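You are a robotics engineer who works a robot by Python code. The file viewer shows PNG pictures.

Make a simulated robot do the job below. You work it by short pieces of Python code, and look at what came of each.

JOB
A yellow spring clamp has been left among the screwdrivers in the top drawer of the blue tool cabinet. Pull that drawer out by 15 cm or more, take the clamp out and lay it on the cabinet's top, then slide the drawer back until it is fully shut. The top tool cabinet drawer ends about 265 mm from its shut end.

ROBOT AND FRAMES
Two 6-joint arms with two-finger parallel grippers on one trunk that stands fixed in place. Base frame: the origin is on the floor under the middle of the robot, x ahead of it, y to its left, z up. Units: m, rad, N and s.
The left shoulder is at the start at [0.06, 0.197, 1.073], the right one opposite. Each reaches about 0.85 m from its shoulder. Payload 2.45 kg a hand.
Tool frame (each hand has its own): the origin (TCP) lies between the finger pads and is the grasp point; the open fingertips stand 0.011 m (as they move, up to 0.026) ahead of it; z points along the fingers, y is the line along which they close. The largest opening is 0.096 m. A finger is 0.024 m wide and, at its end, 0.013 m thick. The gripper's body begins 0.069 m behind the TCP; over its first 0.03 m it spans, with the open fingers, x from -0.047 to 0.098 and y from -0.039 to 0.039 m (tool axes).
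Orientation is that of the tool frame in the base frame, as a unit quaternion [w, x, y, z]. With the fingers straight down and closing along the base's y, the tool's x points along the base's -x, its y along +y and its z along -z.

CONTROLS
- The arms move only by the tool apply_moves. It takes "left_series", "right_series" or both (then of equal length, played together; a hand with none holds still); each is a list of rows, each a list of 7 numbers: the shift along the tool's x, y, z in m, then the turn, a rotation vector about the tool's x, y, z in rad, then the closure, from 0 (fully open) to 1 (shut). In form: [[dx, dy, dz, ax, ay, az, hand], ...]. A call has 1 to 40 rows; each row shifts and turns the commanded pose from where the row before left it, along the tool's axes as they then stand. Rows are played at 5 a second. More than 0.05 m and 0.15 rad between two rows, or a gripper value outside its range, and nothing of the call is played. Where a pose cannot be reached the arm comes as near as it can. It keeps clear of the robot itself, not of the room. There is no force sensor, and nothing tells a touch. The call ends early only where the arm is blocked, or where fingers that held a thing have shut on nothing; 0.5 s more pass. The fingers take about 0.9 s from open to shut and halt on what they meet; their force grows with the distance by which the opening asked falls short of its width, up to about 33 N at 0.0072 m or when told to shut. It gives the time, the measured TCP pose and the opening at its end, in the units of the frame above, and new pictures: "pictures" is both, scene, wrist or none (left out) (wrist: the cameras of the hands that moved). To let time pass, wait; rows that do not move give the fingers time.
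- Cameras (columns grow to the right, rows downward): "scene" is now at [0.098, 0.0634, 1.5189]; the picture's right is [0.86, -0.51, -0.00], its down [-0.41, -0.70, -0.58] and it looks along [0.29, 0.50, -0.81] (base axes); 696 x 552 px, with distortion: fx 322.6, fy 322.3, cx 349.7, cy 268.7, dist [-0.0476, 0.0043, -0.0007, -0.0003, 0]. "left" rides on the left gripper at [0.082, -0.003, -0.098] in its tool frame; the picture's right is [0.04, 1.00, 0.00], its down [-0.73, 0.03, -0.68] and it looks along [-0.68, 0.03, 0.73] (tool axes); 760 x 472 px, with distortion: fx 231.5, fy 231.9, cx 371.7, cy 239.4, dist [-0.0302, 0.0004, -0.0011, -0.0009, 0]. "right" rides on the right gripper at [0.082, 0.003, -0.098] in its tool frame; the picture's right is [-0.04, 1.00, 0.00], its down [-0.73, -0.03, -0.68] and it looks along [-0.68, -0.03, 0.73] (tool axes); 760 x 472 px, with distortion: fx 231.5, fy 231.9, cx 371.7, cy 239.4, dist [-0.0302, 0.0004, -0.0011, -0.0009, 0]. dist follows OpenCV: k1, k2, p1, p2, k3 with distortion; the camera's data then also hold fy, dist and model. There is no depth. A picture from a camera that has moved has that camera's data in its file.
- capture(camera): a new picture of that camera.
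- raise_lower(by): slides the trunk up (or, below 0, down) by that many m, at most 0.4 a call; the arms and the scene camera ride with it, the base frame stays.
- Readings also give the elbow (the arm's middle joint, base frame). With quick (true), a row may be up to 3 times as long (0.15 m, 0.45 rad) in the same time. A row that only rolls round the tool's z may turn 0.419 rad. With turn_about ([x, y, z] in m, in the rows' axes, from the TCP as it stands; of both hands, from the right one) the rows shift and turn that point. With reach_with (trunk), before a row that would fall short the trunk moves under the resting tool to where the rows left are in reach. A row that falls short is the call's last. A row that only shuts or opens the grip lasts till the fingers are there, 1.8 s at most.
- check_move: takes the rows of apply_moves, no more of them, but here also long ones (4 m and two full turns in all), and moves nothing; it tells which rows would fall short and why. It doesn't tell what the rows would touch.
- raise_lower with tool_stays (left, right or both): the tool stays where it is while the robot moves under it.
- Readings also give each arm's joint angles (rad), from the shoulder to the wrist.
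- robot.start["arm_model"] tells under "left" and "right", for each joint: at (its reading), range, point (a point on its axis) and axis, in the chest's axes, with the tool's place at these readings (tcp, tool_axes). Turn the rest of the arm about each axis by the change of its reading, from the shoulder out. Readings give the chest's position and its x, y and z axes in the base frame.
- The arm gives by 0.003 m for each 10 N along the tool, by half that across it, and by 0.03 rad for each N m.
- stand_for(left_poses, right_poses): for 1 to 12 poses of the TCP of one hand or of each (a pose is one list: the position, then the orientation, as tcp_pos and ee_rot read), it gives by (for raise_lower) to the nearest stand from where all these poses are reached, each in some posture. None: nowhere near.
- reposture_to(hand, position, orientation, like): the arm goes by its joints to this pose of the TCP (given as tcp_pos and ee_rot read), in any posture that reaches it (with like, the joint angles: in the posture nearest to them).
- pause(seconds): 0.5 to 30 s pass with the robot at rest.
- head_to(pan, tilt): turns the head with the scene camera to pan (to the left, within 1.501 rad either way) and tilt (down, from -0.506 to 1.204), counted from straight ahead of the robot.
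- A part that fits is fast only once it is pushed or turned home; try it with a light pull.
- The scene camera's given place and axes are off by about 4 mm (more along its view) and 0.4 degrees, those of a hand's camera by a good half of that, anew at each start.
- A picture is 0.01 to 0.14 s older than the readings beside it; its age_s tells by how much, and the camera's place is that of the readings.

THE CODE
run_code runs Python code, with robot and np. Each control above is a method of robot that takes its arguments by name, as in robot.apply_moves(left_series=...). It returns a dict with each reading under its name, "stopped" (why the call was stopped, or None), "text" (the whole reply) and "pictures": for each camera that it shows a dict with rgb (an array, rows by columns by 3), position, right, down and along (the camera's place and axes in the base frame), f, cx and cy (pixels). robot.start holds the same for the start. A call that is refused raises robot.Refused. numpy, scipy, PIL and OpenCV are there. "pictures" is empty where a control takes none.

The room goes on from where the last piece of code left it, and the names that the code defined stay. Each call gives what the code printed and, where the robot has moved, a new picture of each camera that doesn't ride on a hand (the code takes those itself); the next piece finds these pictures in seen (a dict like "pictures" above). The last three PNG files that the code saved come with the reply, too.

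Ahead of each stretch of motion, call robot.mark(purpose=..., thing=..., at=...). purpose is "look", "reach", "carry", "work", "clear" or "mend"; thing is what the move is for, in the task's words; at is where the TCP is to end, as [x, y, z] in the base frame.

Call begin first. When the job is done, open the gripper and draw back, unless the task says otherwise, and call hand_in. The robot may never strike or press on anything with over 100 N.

Request:
begin()

```text
The code runs in /workdir/runs/start0.
clock: 0.0
left_tcp_pos: [0.381, 0.4055, 1.2218]
left_ee_rot: [0.0, 0.0, 1.0, 0.0]
left_width: 0.096
left_joint angles: [0.211, 0.056, 0.0, 1.325, -0.344, 1.677, -0.264]
left_elbow: [0.1149, 0.3218, 1.383]
right_tcp_pos: [0.4365, 0.0475, 1.2468]
right_ee_rot: [0.0, 0.0, 1.0, -0.001]
right_width: 0.0963
right_joint angles: [-0.773, 0.698, 0.0, 0.803, -0.26, 1.88, 0.724]
right_elbow: [0.2328, -0.1148, 1.3514]
trunk travel left (down, up): [-0.548, 0.042]
chest position: [0.0002, 0.0002, 1.0714]
chest axes: [[1.0, 0.0, -0.0005], [0.0, 1.0, 0.0], [0.0005, 0.0, 1.0]]
head pan, tilt: [1.04, 0.949]
at 0 s; pictures: scene
```

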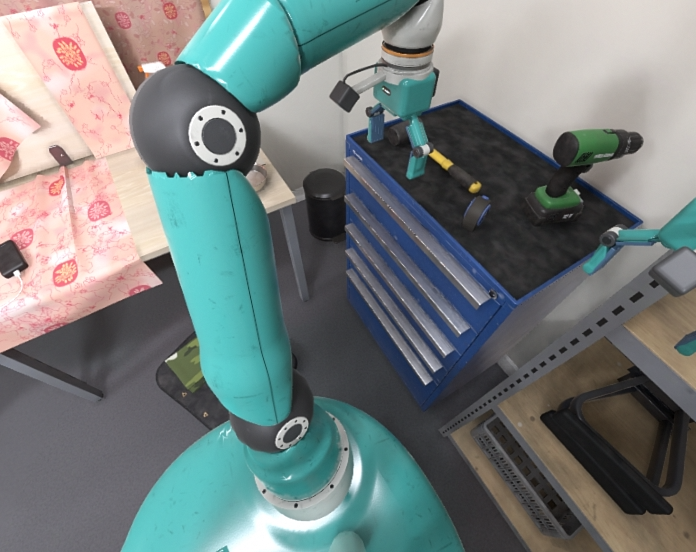

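```python
from PIL import Image
import cv2, pickle
print(robot.start.keys())
print(robot.start['text'])
print(robot.start['arm_model'])
P={}
for c in ['scene','left','right']:
    r=robot.capture(camera=c)
    p=r['pictures'][c]; P[c]=p
    print(c,{k:v for k,v in p.items() if k!='rgb'})
    im=Image.fromarray(p['rgb']); im=im.resize((im.width*2,im.height*2),Image.LANCZOS); im.save(f'{c}0.png')
```

```text
dict_keys(['stopped', 'text', 'clock', 'left_tcp_pos', 'left_ee_rot', 'left_width', 'left_joint angles', 'left_elbow', 'right_tcp_pos', 'right_ee_rot', 'right_width', 'right_joint angles', 'right_elbow', 'trunk travel left (down, up)', 'chest position', 'chest axes', 'head pan, tilt', 'pictures', 'arm_model'])
clock: 0.0
left_tcp_pos: [0.381, 0.4055, 1.2218]
left_ee_rot: [0.0, 0.0, 1.0, 0.0]
left_width: 0.096
left_joint angles: [0.211, 0.056, 0.0, 1.325, -0.344, 1.677, -0.264]
left_elbow: [0.1149, 0.3218, 1.383]
right_tcp_pos: [0.4365, 0.0475, 1.2468]
right_ee_rot: [0.0, 0.0, 1.0, -0.001]
right_width: 0.0963
right_joint angles: [-0.773, 0.698, 0.0, 0.803, -0.26, 1.88, 0.724]
right_elbow: [0.2328, -0.1148, 1.3514]
trunk travel left (down, up): [-0.548, 0.042]
chest position: [0.0002, 0.0002, 1.0714]
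chest axes: [[1.0, 0.0, -0.0005], [0.0, 1.0, 0.0], [0.0005, 0.0, 1.0]]
head pan, tilt: [1.04, 0.949]
{'left': {'at': [0.21136, 0.05603, 0.0, 1.32418, -0.34366, 1.67796, -0.2632], 'range': [[-2.25147, 2.25147], [-1.46608, 2.05949], [0.0, 0.0], [0.03491, 2.56563], [-2.86234, 2.86234], [-2.00713, 2.00713], [-3.00197, 3.00197]], 'point': [[0.0596, 0.1429, -0.147], [0.0595, 0.1972, 0.0015], [0.0649, 0.2326, 0.0953], [0.1123, 0.3218, 0.3098], [0.1933, 0.356, 0.3529], [0.3795, 0.4061, 0.3738], [0.3796, 0.4061, 0.3038]], 'axis': [[-0.0005, 0.3429, 0.9394], [-0.2096, 0.9185, -0.3353], [0.0, 0.0, 0.0], [-0.2096, 0.9185, -0.3353], [-0.96, -0.2584, -0.1078], [-0.2599, 0.9656, -0.0005], [-0.0009, 0.0002, 1.0]], 'slides': [False, False, False, False, False, False, False], 'tcp': [0.3797, 0.406, 0.1522], 'tool_axes': [[-1.0, 0.0003, -0.0009], [0.0003, 1.0, -0.0002], [0.0009, -0.0002, -1.0]]}, 'right': {'at': [-0.77318, 0.69831, 0.0, 0.80355, -0.26023, 1.8792, 0.72361], 'range': [[-2.25147, 2.25147], [-1.46608, 2.05949], [0.0, 0.0], [0.03491, 2.56563], [-2.86234, 2.86234], [-2.00713, 2.00713], [-3.00197, 3.00197]], 'point': [[0.0596, -0.143, -0.147], [0.0595, -0.1972, 0.0015], [0.1057, -0.1813, 0.0893], [0.2329, -0.1183, 0.2791], [0.2962, -0.0745, 0.3395], [0.4347, 0.0479, 0.3985], [0.4347, 0.0479, 0.3285]], 'axis': [[0.0005, 0.3429, -0.9394], [-0.6985, 0.6723, 0.2451], [0.0, 0.0, 0.0], [-0.6985, 0.6723, 0.2451], [0.7139, 0.6309, 0.3039], [-0.6622, 0.7493, 0.0], [0.0004, 0.0003, -1.0]], 'slides': [False, False, False, False, False, False, False], 'tcp': [0.4348, 0.048, 0.1769], 'tool_axes': [[-1.0, -0.0001, -0.0004], [-0.0001, 1.0, 0.0003], [0.0004, 0.0003, -1.0]]}}
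scene {'position': array([0.098 , 0.0634, 1.5189]), 'right': array([ 8.626e-01, -5.059e-01, -4.000e-04]), 'down': array([-0.4115, -0.7011, -0.5823]), 'along': array([ 0.2943,  0.5024, -0.813 ]), 'f': 322.6, 'cx': 349.7, 'cy': 268.7, 'fy': 322.3, 'dist': array([-0.0476,  0.0043, -0.0007, -0.0003,  0.    ]), 'model': 'radial', 'age_s': 0.017}
left {'position': array([0.3004, 0.4023, 1.3191]), 'right': array([-3.920e-02,  9.992e-01, -5.000e-04]), 'down': array([0.7318, 0.0291, 0.6809]), 'along': array([ 0.6804,  0.0263, -0.7324]), 'f': 231.5, 'cx': 371.7, 'cy': 239.4, 'fy': 231.9, 'dist': array([-0.0302,  0.0004, -0.0011, -0.0009,  0.    ]), 'model': 'radial', 'age_s': 0.013}
right {'position': array([0.3544, 0.0511, 1.3429]), 'right': array([0.0405, 0.9992, 0.0013]), 'down': array([ 0.7344, -0.0306,  0.678 ]), 'along': array([ 0.6775, -0.0266, -0.7351]), 'f': 231.5, 'cx': 371.7, 'cy': 239.4, 'fy': 231.9, 'dist': array([-0.0302,  0.0004, -0.0011, -0.0009,  0.    ]), 'model': 'radial', 'age_s': 0.036}
at 0 s; pictures: scene0.png, left0.png, right0.png
```

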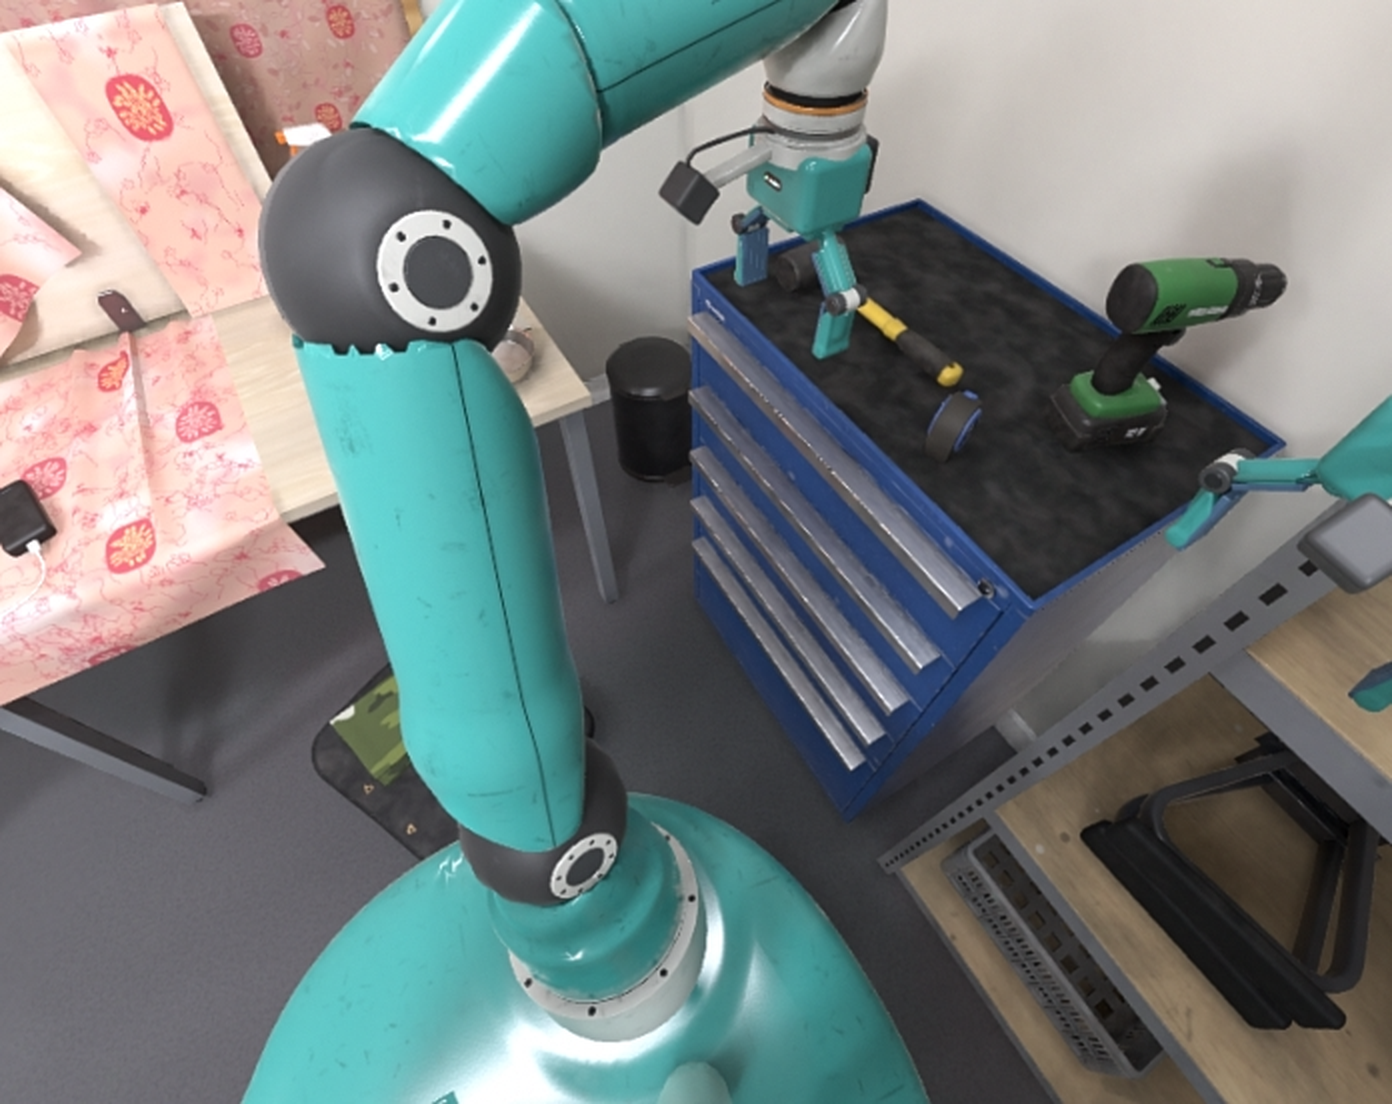

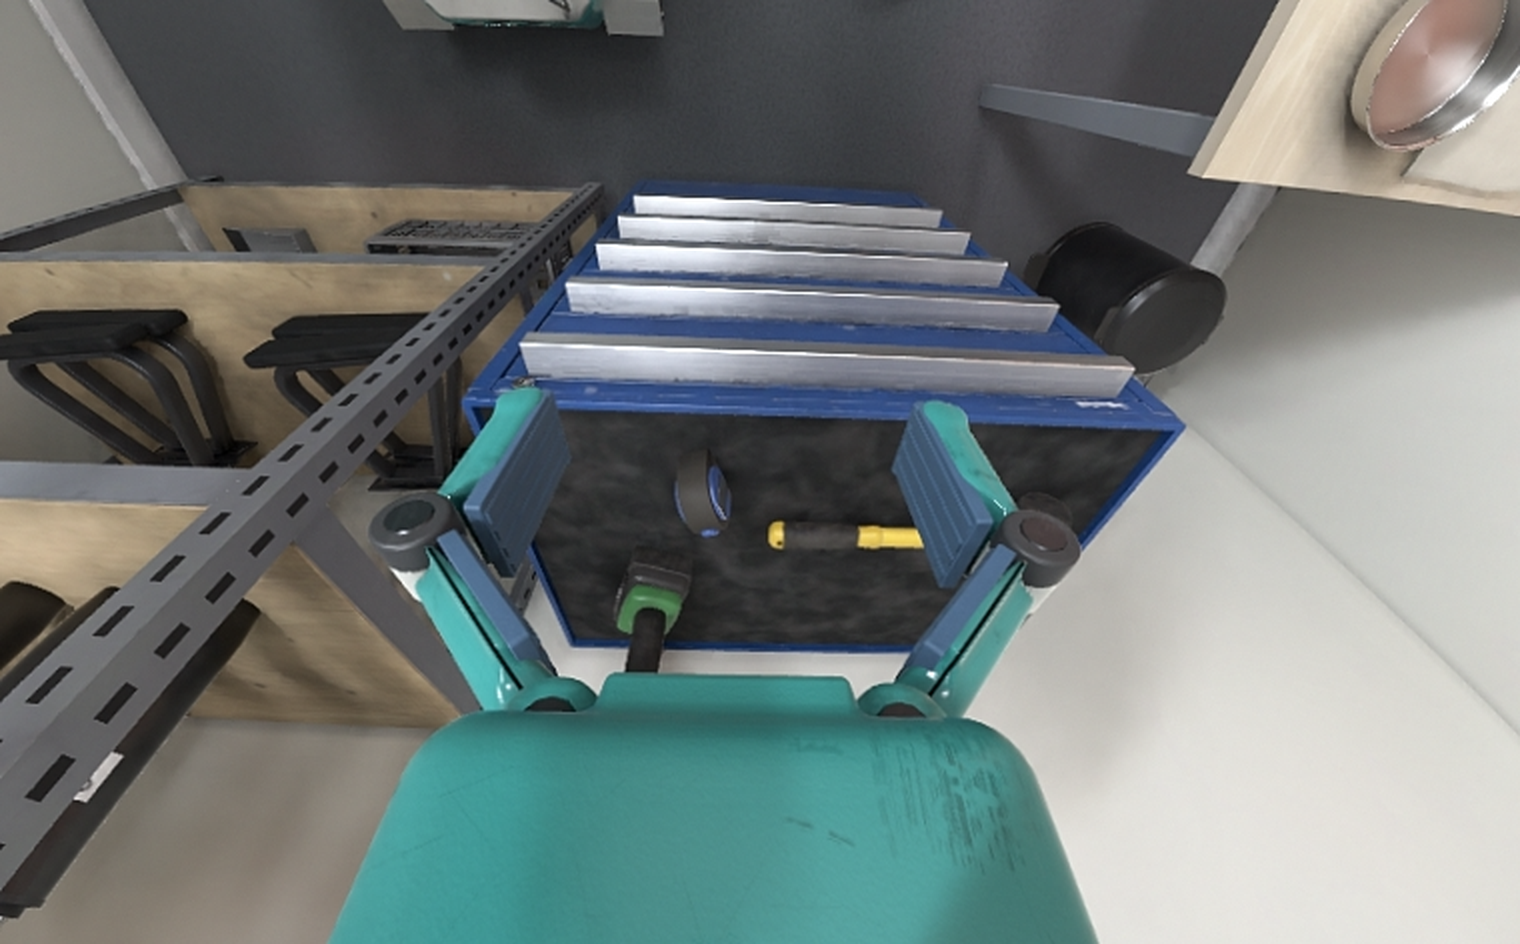

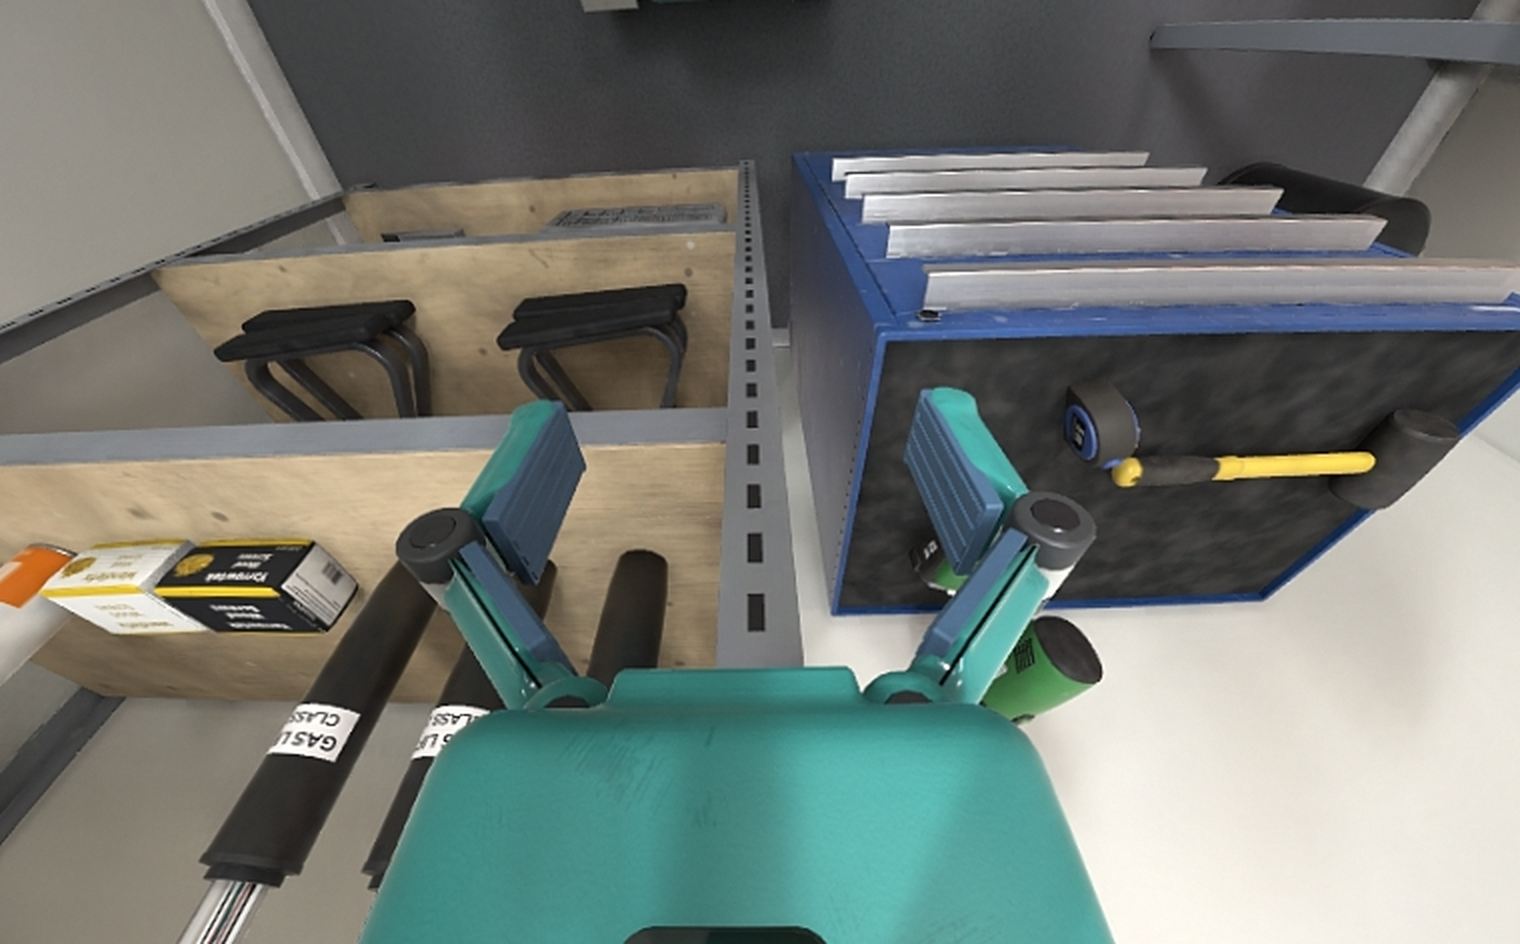

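```python
from scipy.spatial.transform import Rotation as R
from PIL import ImageDraw
def K(p): return np.array([[p['f'],0,p['cx']],[0,p['fy'],p['cy']],[0,0,1.]])
def Rc(p):
    M=np.array([p['right'],p['down'],p['along']]).T
    u,s,vt=np.linalg.svd(M); return u@vt
def ray(p,u,v):
    n=cv2.undistortPointsIter(np.array([[[u,v]]],float),K(p),np.array(p['dist'],float),None,None,(3,100,1e-9))[0,0]
    d=Rc(p)@np.array([n[0],n[1],1]); return np.array(p['position']),d/np.linalg.norm(d)
def proj(p,X):
    X=np.atleast_2d(np.array(X,float)); c=(X-p['position'])@Rc(p)
    return cv2.projectPoints(c,np.zeros(3),np.zeros(3),K(p),np.array(p['dist'],float))[0][:,0]
def tri(obs):
    A=np.zeros((3,3));b=np.zeros(3);rs=[]
    for p,u,v in obs:
        o,d=ray(p,u,v);M=np.eye(3)-np.outer(d,d);A+=M;b+=M@o;rs.append((o,M))
    X=np.linalg.solve(A,b); return X.round(4),[round(float(np.linalg.norm(M@(X-o))),4) for o,M in rs]
def onplane(p,u,v,val,ax=2):
    o,d=ray(p,u,v); return o+d*(val-o[ax])/d[ax]
def crop(p,x0,y0,x1,y1,s,name,pts=None,grid=10,gamma=1):
    a=p['rgb'][y0:y1,x0:x1]
    if gamma!=1: a=(255*(a/255.)**gamma).astype(np.uint8)
    im=Image.fromarray(a).resize(((x1-x0)*s,(y1-y0)*s),Image.BICUBIC);d=ImageDraw.Draw(im)
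    for x in range((x0//grid+1)*grid,x1,grid):
        X=(x-x0+.5)*s; d.line([(X,0),(X,8)],fill='red'); d.text((X-8,9),str(x),fill='red')
    for y in range((y0//grid+1)*grid,y1,grid):
        Y=(y-y0+.5)*s; d.line([(0,Y),(8,Y)],fill='red'); d.text((10,Y-5),str(y),fill='red')
    if pts is not None:
        for u,v in proj(p,pts):
            X=(u-x0+.5)*s;Y=(v-y0+.5)*s; d.ellipse([X-2,Y-2,X+2,Y+2],fill='red')
    im.save(name)
crop(P['scene'],430,250,560,380,8,'a.png')
crop(P['left'],220,130,320,230,10,'b.png')
crop(P['right'],410,90,510,190,10,'c.png')
S,L,Rr=P['scene'],P['left'],P['right']
h=lambda u,v:((u-.5)/2,(v-.5)/2)
print('top FR',tri([(S,*h(1031,609)),(L,*h(464,400)),(Rr,*h(877,331))]))
print('top FL',tri([(S,*h(694,271)),(L,*h(1185,426))]))
print('top BR',tri([(S,*h(1285,443)),(L,*h(572,646)),(Rr,*h(832,615))]))
print('top BL',tri([(S,*h(920,199)),(Rr,*h(1266,600))]))
print('handle R',tri([(S,*h(958,614)),(L,*h(520,342)),(Rr,*h(925,268))]))
```

```text
top FR (array([0.5347, 0.1611, 0.9695]), [0.0029, 0.003, 0.0037])
top FL (array([0.5423, 0.8395, 0.9657]), [0.0003, 0.0003])
top BR (array([0.9855, 0.1614, 0.9706]), [0.0014, 0.0022, 0.0027])
top BL (array([0.9774, 0.8218, 0.9762]), [0.001, 0.001])
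handle R (array([0.4985, 0.2059, 0.9258]), [0.0024, 0.0038, 0.0029])
at 0 s; pictures: a.png, b.png, c.png
```

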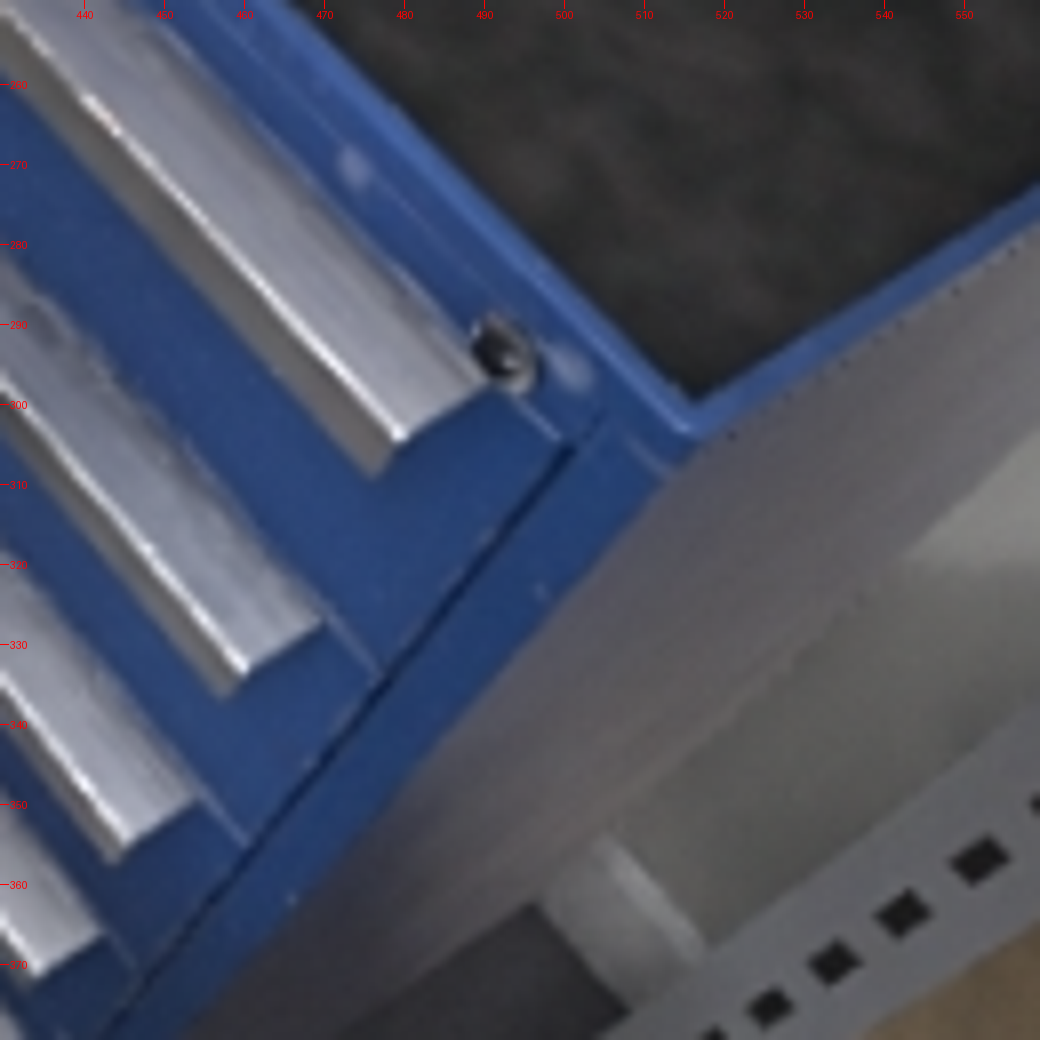

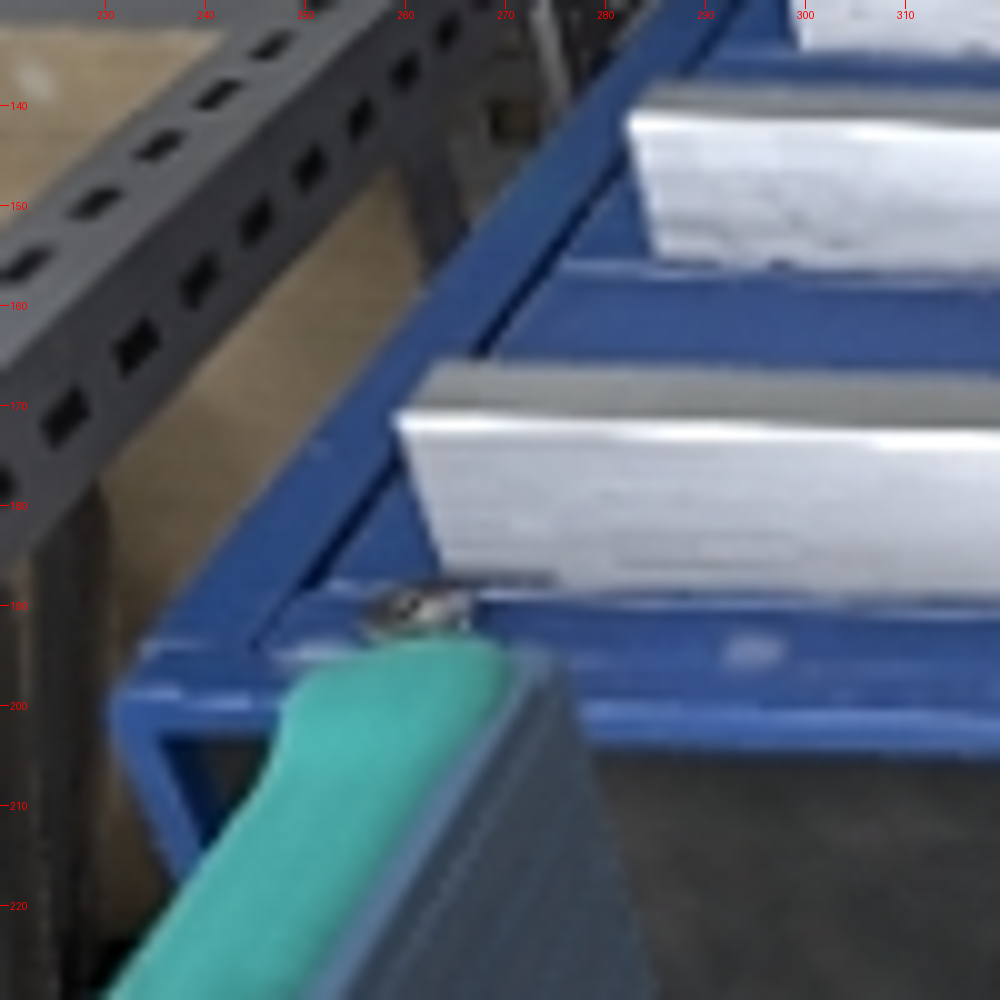

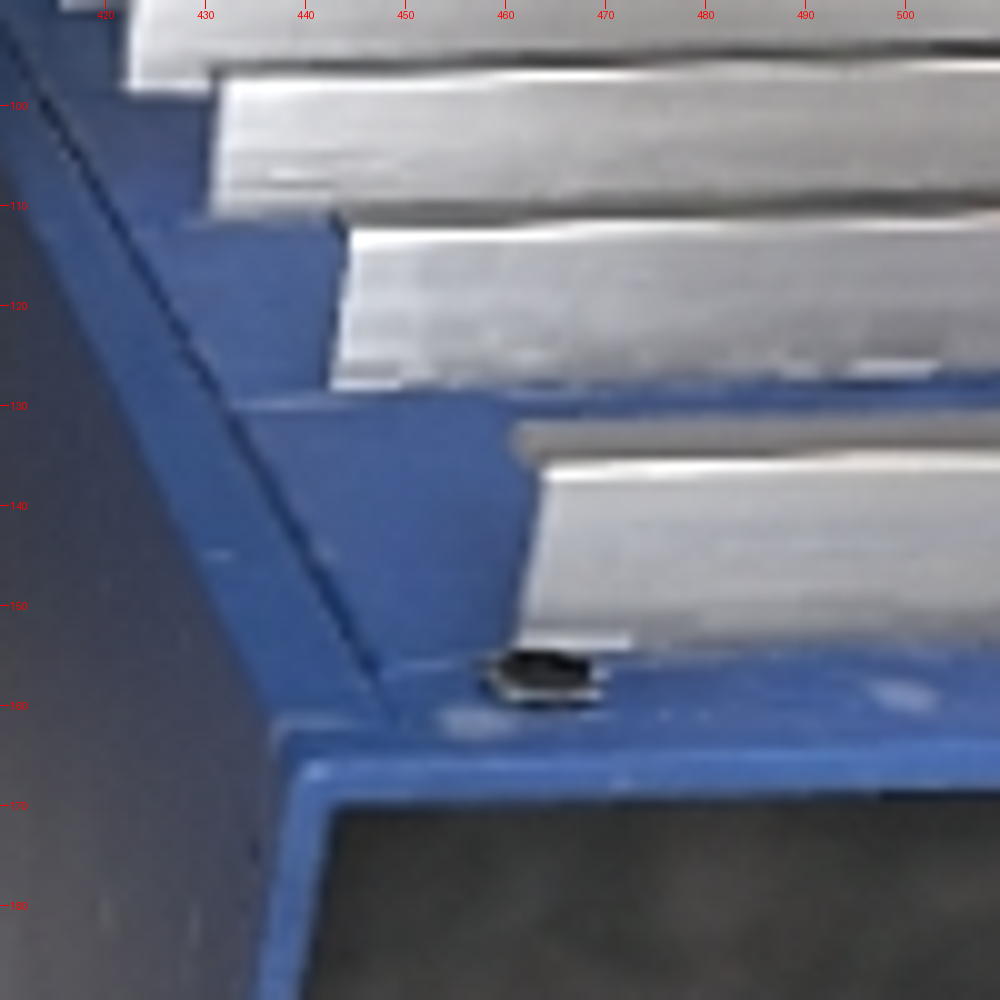

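```python
a=lambda x,y:(430+x/8-.5,250+y/8-.5)
b=lambda x,y:(220+x/10-.5,130+y/10-.5)
c=lambda x,y:(410+x/10-.5,90+y/10-.5)
pts={'h1 top front':((400,443),(396,415),(543,467)),
'h1 lip bottom':((375,480),(432,363),(508,424)),
'h1 top back':((490,386),(444,583),(518,650)),
'h2 top front':((245,676),(627,115),(350,230)),
'h2 lip bottom':((225,700),(650,84),(330,207)),
'h2 top back':((324,622),(657,260),(331,390)),
'corner':((690,436),(108,700),(303,765)),
'drawer corner':((565,445),(318,585),(383,678)),
'drawer2 corner':((380,678),(555,267),(230,408)),
}
for k,(s_,l_,r_) in pts.items():
    print(k,tri([(S,*a(*s_)),(L,*b(*l_)),(Rr,*c(*r_))]), 'LR',tri([(L,*b(*l_)),(Rr,*c(*r_))]))
crop(P['scene'],330,115,430,215,10,'a.png')
crop(P['left'],510,130,610,230,10,'b.png')
crop(P['scene'],330,80,660,420,3,'c.png',grid=20)
```

```text
h1 top front (array([0.499 , 0.2071, 0.931 ]), [0.0022, 0.0016, 0.0016]) LR (array([0.4998, 0.2059, 0.9304]), [0.001, 0.001])
h1 lip bottom (array([0.4984, 0.2068, 0.9112]), [0.0023, 0.0016, 0.0019]) LR (array([0.4993, 0.2055, 0.9103]), [0.0012, 0.0012])
h1 top back (array([0.5307, 0.2079, 0.9338]), [0.0019, 0.0024, 0.0011]) LR (array([0.5314, 0.2073, 0.9343]), [0.0016, 0.0016])
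h2 top front (array([0.498 , 0.2072, 0.7862]), [0.0014, 0.0017, 0.0015]) LR (array([0.4985, 0.2065, 0.7856]), [0.0014, 0.0014])
h2 lip bottom (array([0.4976, 0.2074, 0.7674]), [0.002, 0.0018, 0.0017]) LR (array([0.4984, 0.2064, 0.7665]), [0.0013, 0.0013])
h2 top back (array([0.5307, 0.2078, 0.7881]), [0.0017, 0.0018, 0.0015]) LR (array([0.5314, 0.207 , 0.7876]), [0.0014, 0.0014])
corner (array([0.5328, 0.1613, 0.9737]), [0.0019, 0.0019, 0.002]) LR (array([0.5336, 0.1602, 0.973 ]), [0.0016, 0.0016])
drawer corner (array([0.5334, 0.1839, 0.9348]), [0.0017, 0.0007, 0.0011]) LR (array([0.5341, 0.1831, 0.9345]), [0.0001, 0.0001])
drawer2 corner (array([0.5324, 0.1844, 0.7901]), [0.0022, 0.0018, 0.001]) LR (array([0.5332, 0.1836, 0.7904]), [0.0009, 0.0009])
at 0 s; pictures: a.png, b.png, c.png
```

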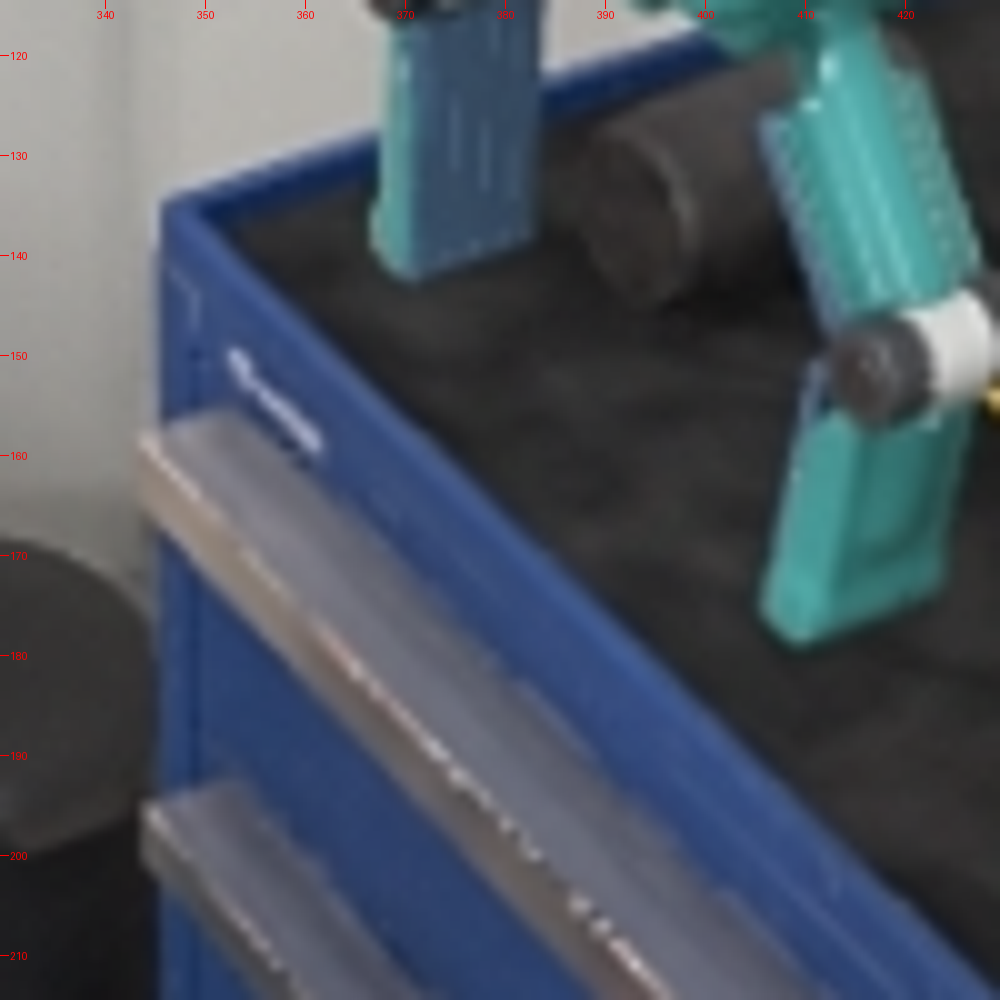

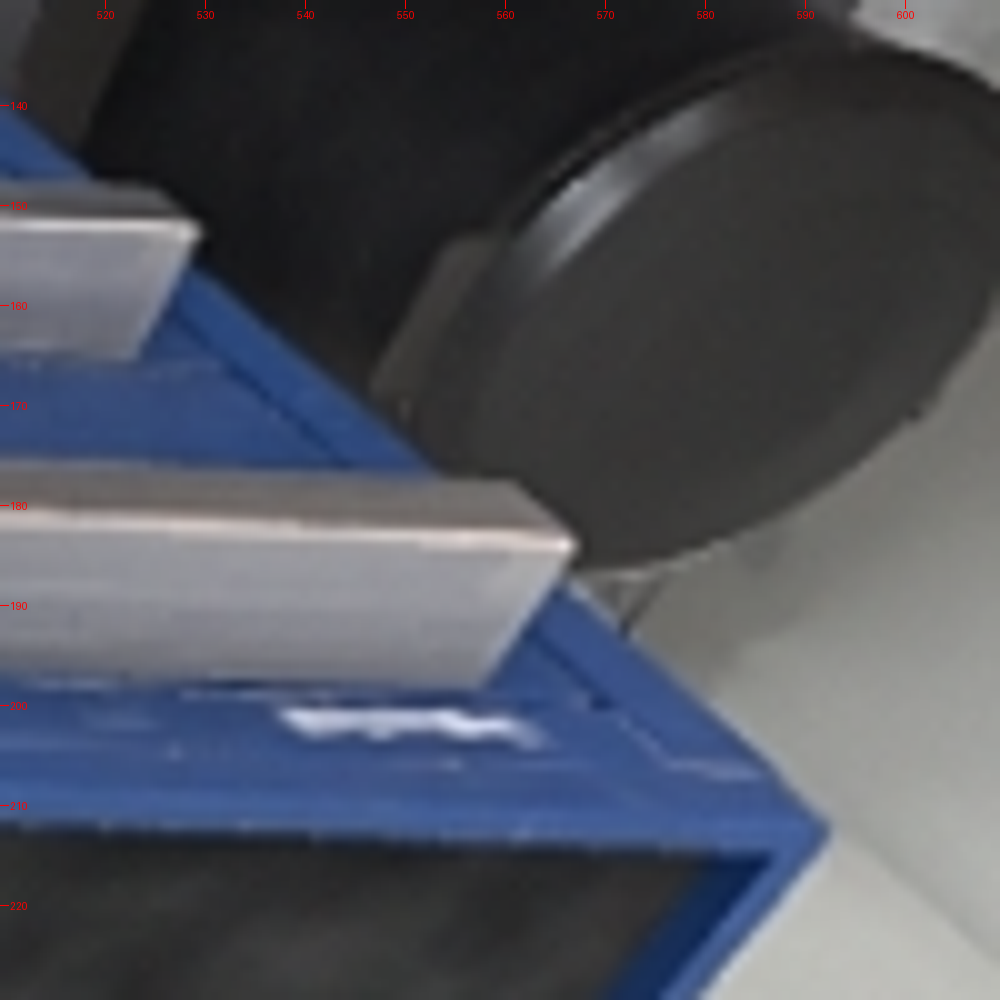

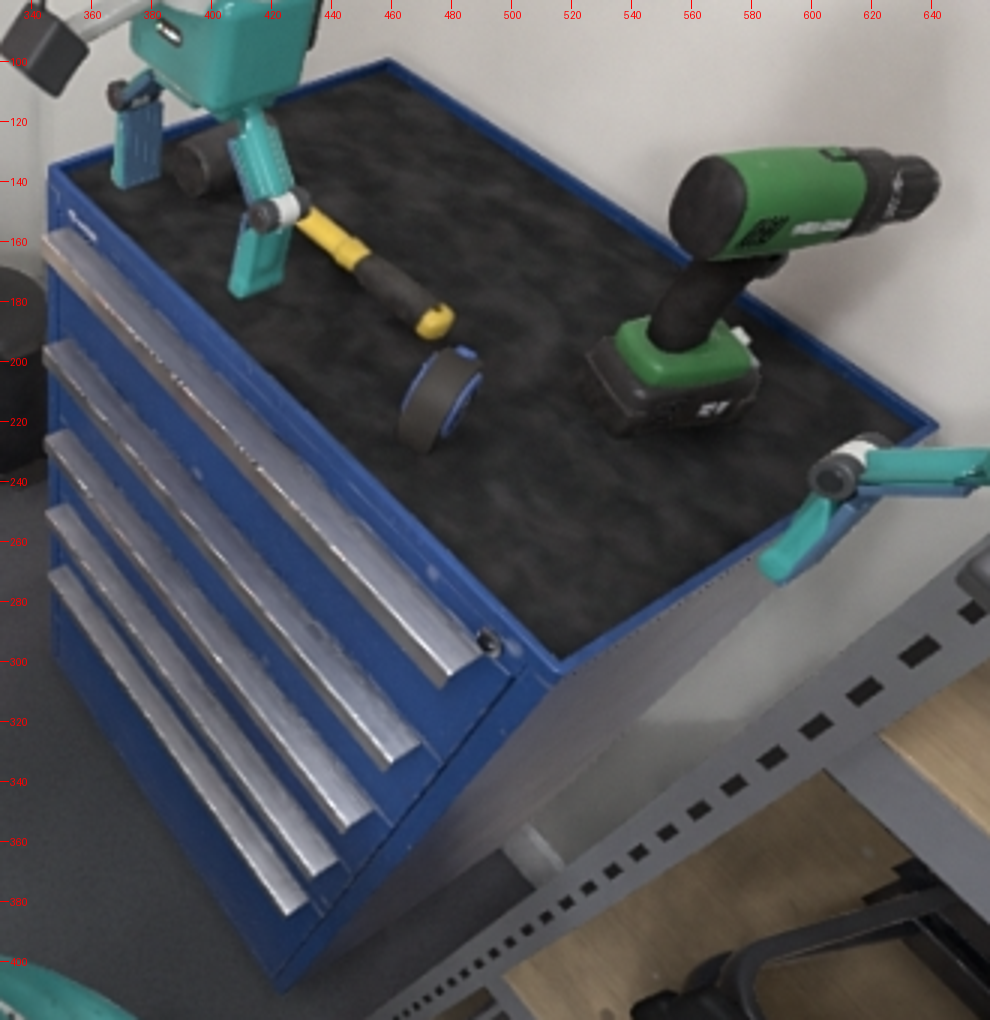

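```python
a2=lambda x,y:(330+x/10-.5,115+y/10-.5)
b2=lambda x,y:(510+x/10-.5,130+y/10-.5)
for k,(s_,l_,z) in {'h1 top front':((140,437),(578,544),.931),'lip':((140,492),(512,480),.911),'back':((228,406),(484,688),.933),'corner':((162,203),(832,828),.973)}.items():
    print(k,tri([(S,*a2(*s_)),(L,*b2(*l_))]),onplane(L,*b2(*l_),z).round(4),onplane(S,*a2(*s_),z).round(4))
print(onplane(L,*b(396,415),.931),onplane(S,*a(400,443),.931))
from scipy.optimize import least_squares
from scipy.spatial.transform import Slerp
AM=robot.start['arm_model']['left']
def fk(q,chest=np.array([0,0,1.0714])):
    Rm=np.eye(3);t=np.zeros(3);ps=[]
    for i in range(7):
        p=np.array(AM['point'][i]);ax=np.array(AM['axis'][i]);ps.append(Rm@p+t+chest)
        if np.linalg.norm(ax)<.5: continue
        Ri=R.from_rotvec(ax/np.linalg.norm(ax)*(q[i]-AM['at'][i])).as_matrix()
        t=t+Rm@(p-Ri@p);Rm=Rm@Ri
    return Rm@np.array(AM['tcp'])+t+chest,Rm@np.array(AM['tool_axes']).T,ps
def ik(p,Rt,q0,chest=np.array([0,0,1.0714])):
    def f(q):
        x,M,_=fk(q,chest);return np.r_[x-p,.3*R.from_matrix(M@Rt.as_matrix().T).as_rotvec(),q[2]]
    s=least_squares(f,q0);return s.x,np.linalg.norm(s.fun)
def Q(q): return R.from_quat([q[1],q[2],q[3],q[0]])
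def toq(r): x=r.as_quat();return [x[3],x[0],x[1],x[2]]
def fr(z,x):
    z=np.array(z,float);z/=np.linalg.norm(z);x=np.array(x,float);x-=z*(x@z);x/=np.linalg.norm(x);return R.from_matrix(np.array([x,np.cross(z,x),z]).T)
np.set_printoptions(precision=3,suppress=True,linewidth=160)
st=robot.start
p0=np.array(st['left_tcp_pos']);R0=Q(st['left_ee_rot']);q0=np.array(st['left_joint angles'])
for sx in [1,-1]:
    Rg=fr([1,0,0],[0,sx,0]);q=q0.copy();print('sx',sx)
    pre=np.array([.44,.5,.921])
    for t in np.linspace(0,1,9)[1:]:
        q,e=ik(p0+(pre-p0)*t,Slerp([0,1],R.concatenate([R0,Rg]))(t),q);ps=fk(q)[2];print(round(t,2),q,round(e,4),ps[3],ps[5])
    for x in [.5,.42,.34,.27,.23]:
        q,e=ik(np.array([x,.5,.921]),Rg,q);ps=fk(q)[2];print('x',x,q,round(e,4),ps[3],ps[5])
```

```text
h1 top front (array([0.4997, 0.7827, 0.9338]), [0.0012, 0.0012]) [0.5021 0.7847 0.931 ] [0.5007 0.787  0.931 ]
lip (array([0.491 , 0.7682, 0.9268]), [0.001, 0.001]) [0.4995 0.7822 0.911 ] [0.5007 0.7877 0.911 ]
back (array([0.5316, 0.7839, 0.9329]), [0.0019, 0.0019]) [0.5332 0.783  0.933 ] [0.5298 0.7845 0.933 ]
corner (array([0.5336, 0.8282, 0.9756]), [0.0009, 0.0009]) [0.536  0.8308 0.973 ] [0.5351 0.8326 0.973 ]
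[0.50068491 0.20619982 0.931     ] [0.49777439 0.20889904 0.931     ]
sx 1
0.12 [ 0.22  -0.059  0.     1.626 -0.448  1.313 -0.343] 0.0 [0.075 0.316 1.388] [0.353 0.387 1.401]
0.25 [ 0.27  -0.149 -0.     1.901 -0.57   0.931 -0.401] 0.0 [0.045 0.309 1.39 ] [0.322 0.375 1.348]
0.38 [ 0.374 -0.191 -0.     2.147 -0.78   0.511 -0.385] 0.0 [0.032 0.302 1.392] [0.291 0.372 1.287]
0.5 [ 0.535 -0.154  0.     2.344 -2.113  0.148  0.721] 0.0 [0.045 0.305 1.392] [0.263 0.379 1.219]
0.62 [ 0.731 -0.005  0.     2.461 -3.526  0.533  1.846] 0.0 [0.085 0.333 1.38 ] [0.24  0.396 1.146]
0.75 [ 0.913  0.239 -0.     2.458 -3.808  0.972  1.761] 0.0 [0.129 0.39  1.34 ] [0.223 0.422 1.07 ]
0.88 [ 1.048  0.504 -0.     2.328 -4.052  1.269  1.607] 0.0 [0.156 0.449 1.275] [0.216 0.458 0.994]
1.0 [ 1.13   0.743 -0.     2.094 -4.289  1.442  1.498] 0.0 [0.167 0.488 1.204] [0.218 0.5   0.921]
x 0.5 [ 0.994  0.784 -0.     1.973 -4.17   1.364  1.548] 0.0 [0.202 0.476 1.197] [0.278 0.5   0.921]
x 0.42 [ 1.179  0.733  0.     2.126 -4.335  1.464  1.483] 0.0 [0.155 0.492 1.205] [0.198 0.5   0.921]
x 0.34 [ 1.398  0.707 -0.     2.214 -4.543  1.532  1.439] 0.0 [0.101 0.503 1.208] [0.118 0.5   0.921]
x 0.27 [ 1.604  0.701 -0.     2.233 -4.745  1.577  1.429] 0.0 [0.051 0.505 1.208] [0.048 0.5   0.921]
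x 0.23 [ 1.722  0.705 -0.     2.218 -4.86   1.603  1.436] 0.0 [0.023 0.503 1.208] [0.008 0.5   0.921]
sx -1
0.12 [ 0.398  0.005 -0.     1.483 -0.129  1.424 -0.27 ] 0.0 [0.093 0.325 1.382] [0.353 0.448 1.401]
0.25 [ 0.586 -0.021 -0.     1.641  0.124  1.192 -0.366] 0.0 [0.083 0.327 1.383] [0.322 0.483 1.348]
0.38 [ 0.76  -0.006 -0.     1.793  0.439  1.009 -0.558] 0.0 [0.084 0.334 1.38 ] [0.291 0.51  1.287]
0.5 [ 0.906  0.056  0.     1.928  0.818  0.911 -0.839] 0.0 [0.093 0.351 1.37 ] [0.263 0.527 1.219]
0.62 [ 1.016  0.169 -0.     2.036  1.215  0.921 -1.153] 0.0 [0.107 0.381 1.351] [0.24  0.533 1.146]
0.75 [ 1.09   0.33  -0.     2.104  1.553  1.036 -1.415] 0.0 [0.125 0.42  1.317] [0.223 0.53  1.07 ]
0.88 [ 1.127  0.528  0.     2.125  1.805  1.223 -1.58 ] 0.0 [0.145 0.459 1.266] [0.216 0.519 0.994]
1.0 [ 1.13   0.744  0.     2.093  1.994  1.442 -1.644] 0.0 [0.167 0.488 1.204] [0.218 0.5   0.921]
x 0.5 [ 0.994  0.784 -0.     1.973  2.113  1.364 -1.594] 0.0 [0.202 0.476 1.197] [0.278 0.5   0.921]
x 0.42 [ 1.18   0.733 -0.     2.125  1.948  1.464 -1.658] 0.0 [0.155 0.492 1.205] [0.198 0.5   0.921]
x 0.34 [ 1.398  0.707 -0.     2.213  1.74   1.532 -1.703] 0.0 [0.101 0.503 1.208] [0.118 0.5   0.921]
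x 0.27 [ 1.604  0.702 -0.     2.232  1.538  1.577 -1.713] 0.0 [0.051 0.505 1.208] [0.048 0.5   0.921]
x 0.23 [ 1.722  0.706  0.     2.218  1.424  1.603 -1.705] 0.0 [0.023 0.503 1.208] [0.008 0.5   0.921]
at 0 s; pictures: none, as the robot has not moved
```

```python
cmd={'p':p0.copy(),'R':R0,'g':0.}
def torows(poses):
    p,Rm=cmd['p'],cmd['R'];rows=[]
    for pp,RR,g in poses:
        rows.append([*map(float,Rm.inv().apply(pp-p)),*map(float,(Rm.inv()*RR).as_rotvec()),float(g)]);p,Rm=pp,RR
    return rows
def show(r):
    print({k:r[k] for k in ['stopped','clock','left_tcp_pos','left_ee_rot','left_width','left_joint angles','left_elbow','chest position','right_tcp_pos']})
def play(poses,pictures='both'):
    global last
    rows=torows(poses)
    r=robot.apply_moves(left_series=rows,pictures=pictures);last=r
    cmd['p'],cmd['R'],cmd['g']=poses[-1];show(r)
    if r['stopped']: print(r['text'])
    return r
def bez(cp,t):
    cp=[np.array(c,float) for c in cp]
    while len(cp)>1: cp=[x*(1-t)+y*t for x,y in zip(cp,cp[1:])]
    return cp[0]
def ease(t): return .5*t+.5*(3*t*t-2*t**3)
def path(cps,R1,g1,n,start=None,rot=(0,1),gr=(0,1)):
    p,Ra,g=start or (cmd['p'],cmd['R'],cmd['g'])
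    sl=Slerp([0,1],R.concatenate([Ra,R1]));out=[]
    T=np.linspace(0,1,300);B=np.array([bez([p]+cps,t) for t in T]);s=np.r_[0,np.cumsum(np.linalg.norm(np.diff(B,axis=0),axis=1))]
    for i in range(1,n+1):
        e=ease(i/n);t=np.interp(e*s[-1],s,T)
        out.append((bez([p]+cps,t),sl(np.clip((e-rot[0])/(rot[1]-rot[0]),0,1)),g+(g1-g)*np.clip((e-gr[0])/(gr[1]-gr[0]),0,1)))
    return out
def lim(poses):
    r=np.array(torows(poses));return len(r),np.linalg.norm(r[:,:3],axis=1).max(),np.linalg.norm(r[:,3:6],axis=1).max()
Rg=fr([1,0,0],[0,-1,0])
pre=[.46,.495,.9215]
ps=path([[.385,.47,1.03],[.39,.495,.9215],pre],Rg,.38,20,rot=(0,.94))
print(lim(ps));ck=robot.check_move(left_series=torows(ps));print(ck['text'])
```

```text
(20, np.float64(0.021602144251330353), np.float64(0.1389764835231654))
every row is in reach
at 0 s; pictures: scene
```

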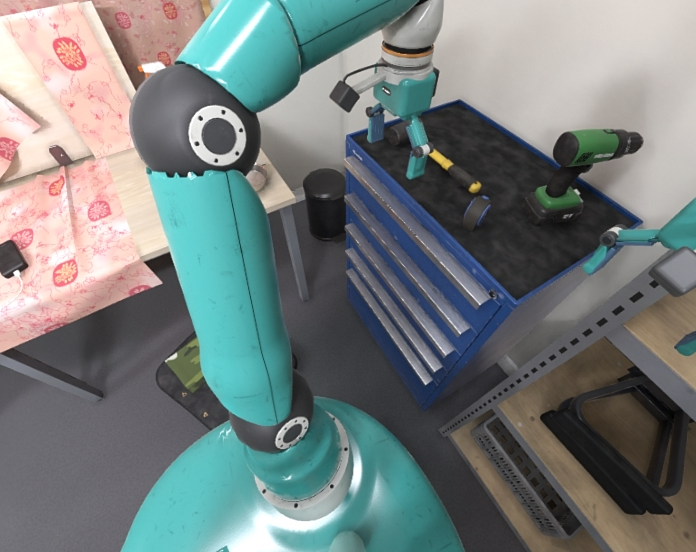

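```python
robot.mark(purpose='reach',thing='top drawer handle',at=[.499,.495,.9215])
r=play(ps)
L1=r['pictures']['left'];S1=r['pictures']['scene']
hp=[[x,y,z] for y in np.arange(.25,.79,.03) for x,z in [(.499,.932),(.499,.911),(.532,.934),(.532,.79),(.499,.787)]]
crop(L1,0,0,760,472,2,'a.png',pts=hp,grid=40)
```

```text
{'stopped': None, 'clock': 5.4, 'left_tcp_pos': [0.4601, 0.4962, 0.9221], 'left_ee_rot': [0.499, -0.5, 0.501, -0.499], 'left_width': 0.0597, 'left_joint angles': [1.08, 0.742, 0.0, 2.077, 2.039, 1.419, -1.634], 'left_elbow': [0.1811, 0.4834, 1.205], 'chest position': [0.0001, 0.0002, 1.0714], 'right_tcp_pos': [0.4362, 0.0475, 1.2472]}
at 5 s; pictures: scene, a.png
```

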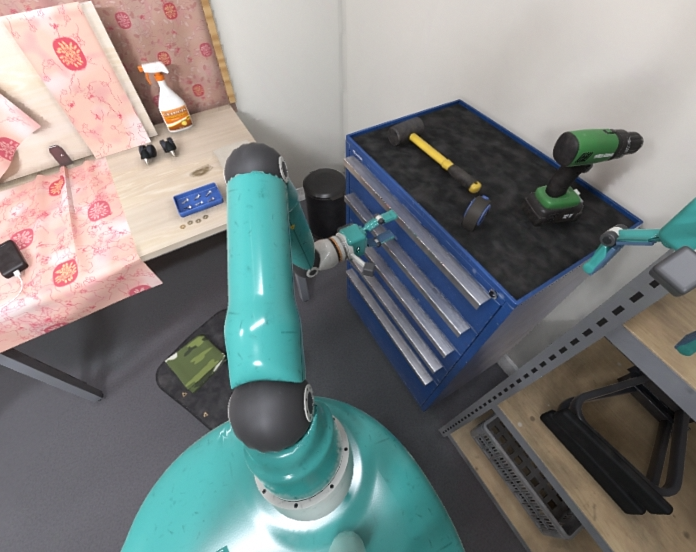

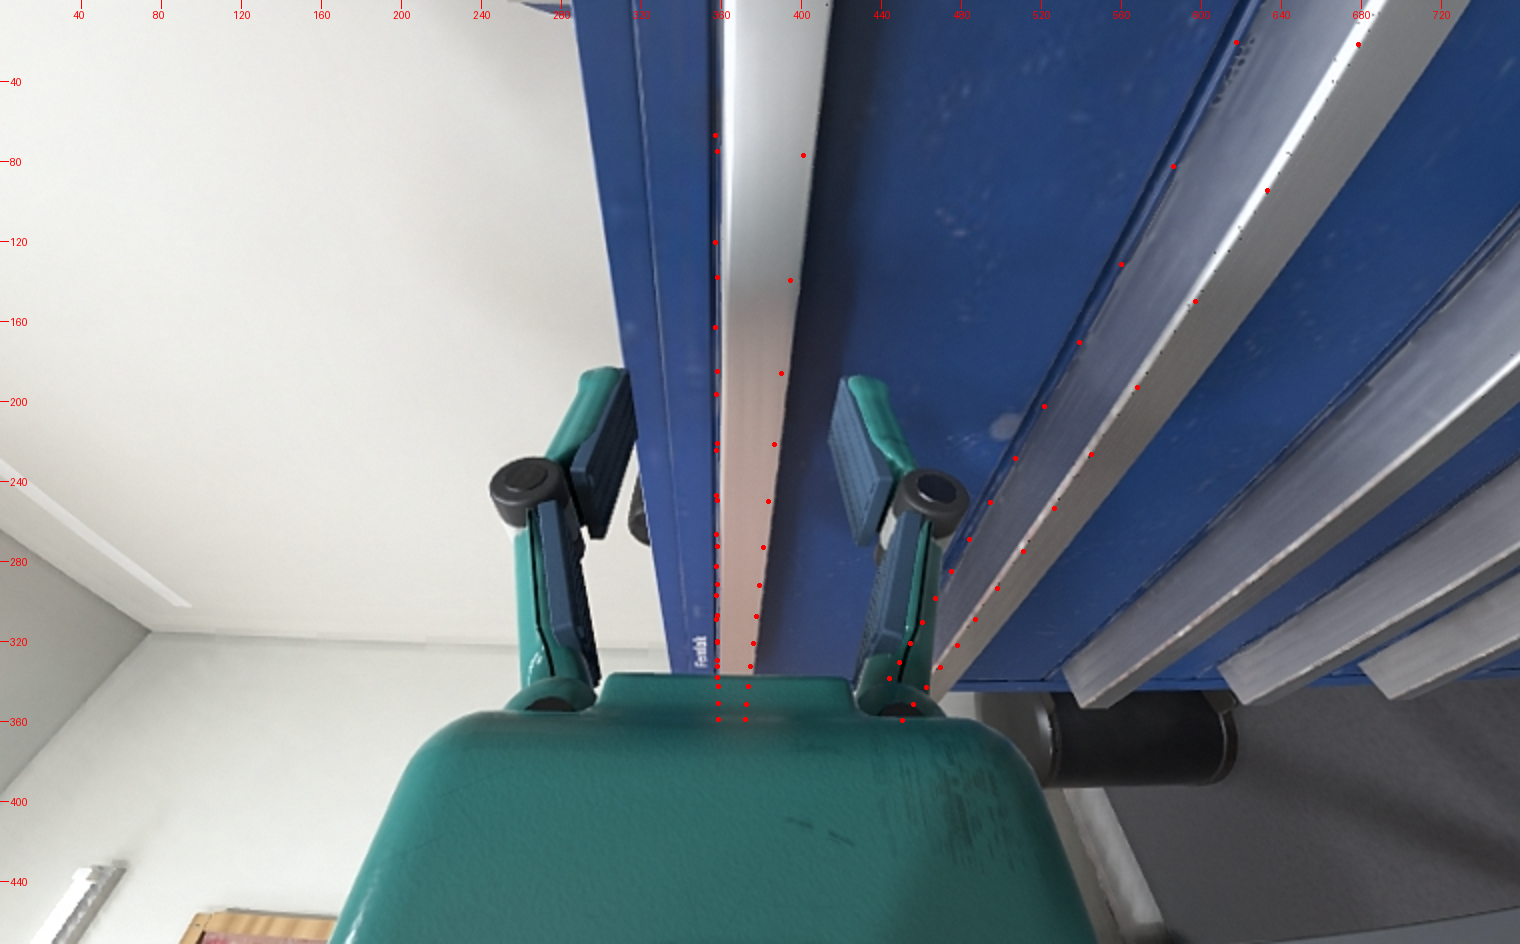

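```python
for u,v in [(723,156),(813,156),(721,400),(785,400)]: print(onplane(L1,*h(u,v),.499,0))
ps=path([[.4995,.495,.9195]],Rg,.5,4)
ps.append((ps[-1][0],Rg,1.))
r=play(ps)
L2=r['pictures']['left']
crop(L2,200,60,560,360,4,'a.png',grid=20)
```

```text
[0.499 0.431 0.931]
[0.499 0.43  0.908]
[0.499 0.501 0.931]
[0.499 0.5   0.909]
{'stopped': None, 'clock': 7.3, 'left_tcp_pos': [0.4974, 0.4965, 0.9172], 'left_ee_rot': [-0.499, 0.503, -0.501, 0.496], 'left_width': 0.0233, 'left_joint angles': [0.993, 0.78, 0.0, 1.998, 2.124, 1.368, -1.614], 'left_elbow': [0.2018, 0.4747, 1.1978], 'chest position': [0.0009, 0.0007, 1.0718], 'right_tcp_pos': [0.4359, 0.0479, 1.2465]}
at 7 s; pictures: scene, a.png
```

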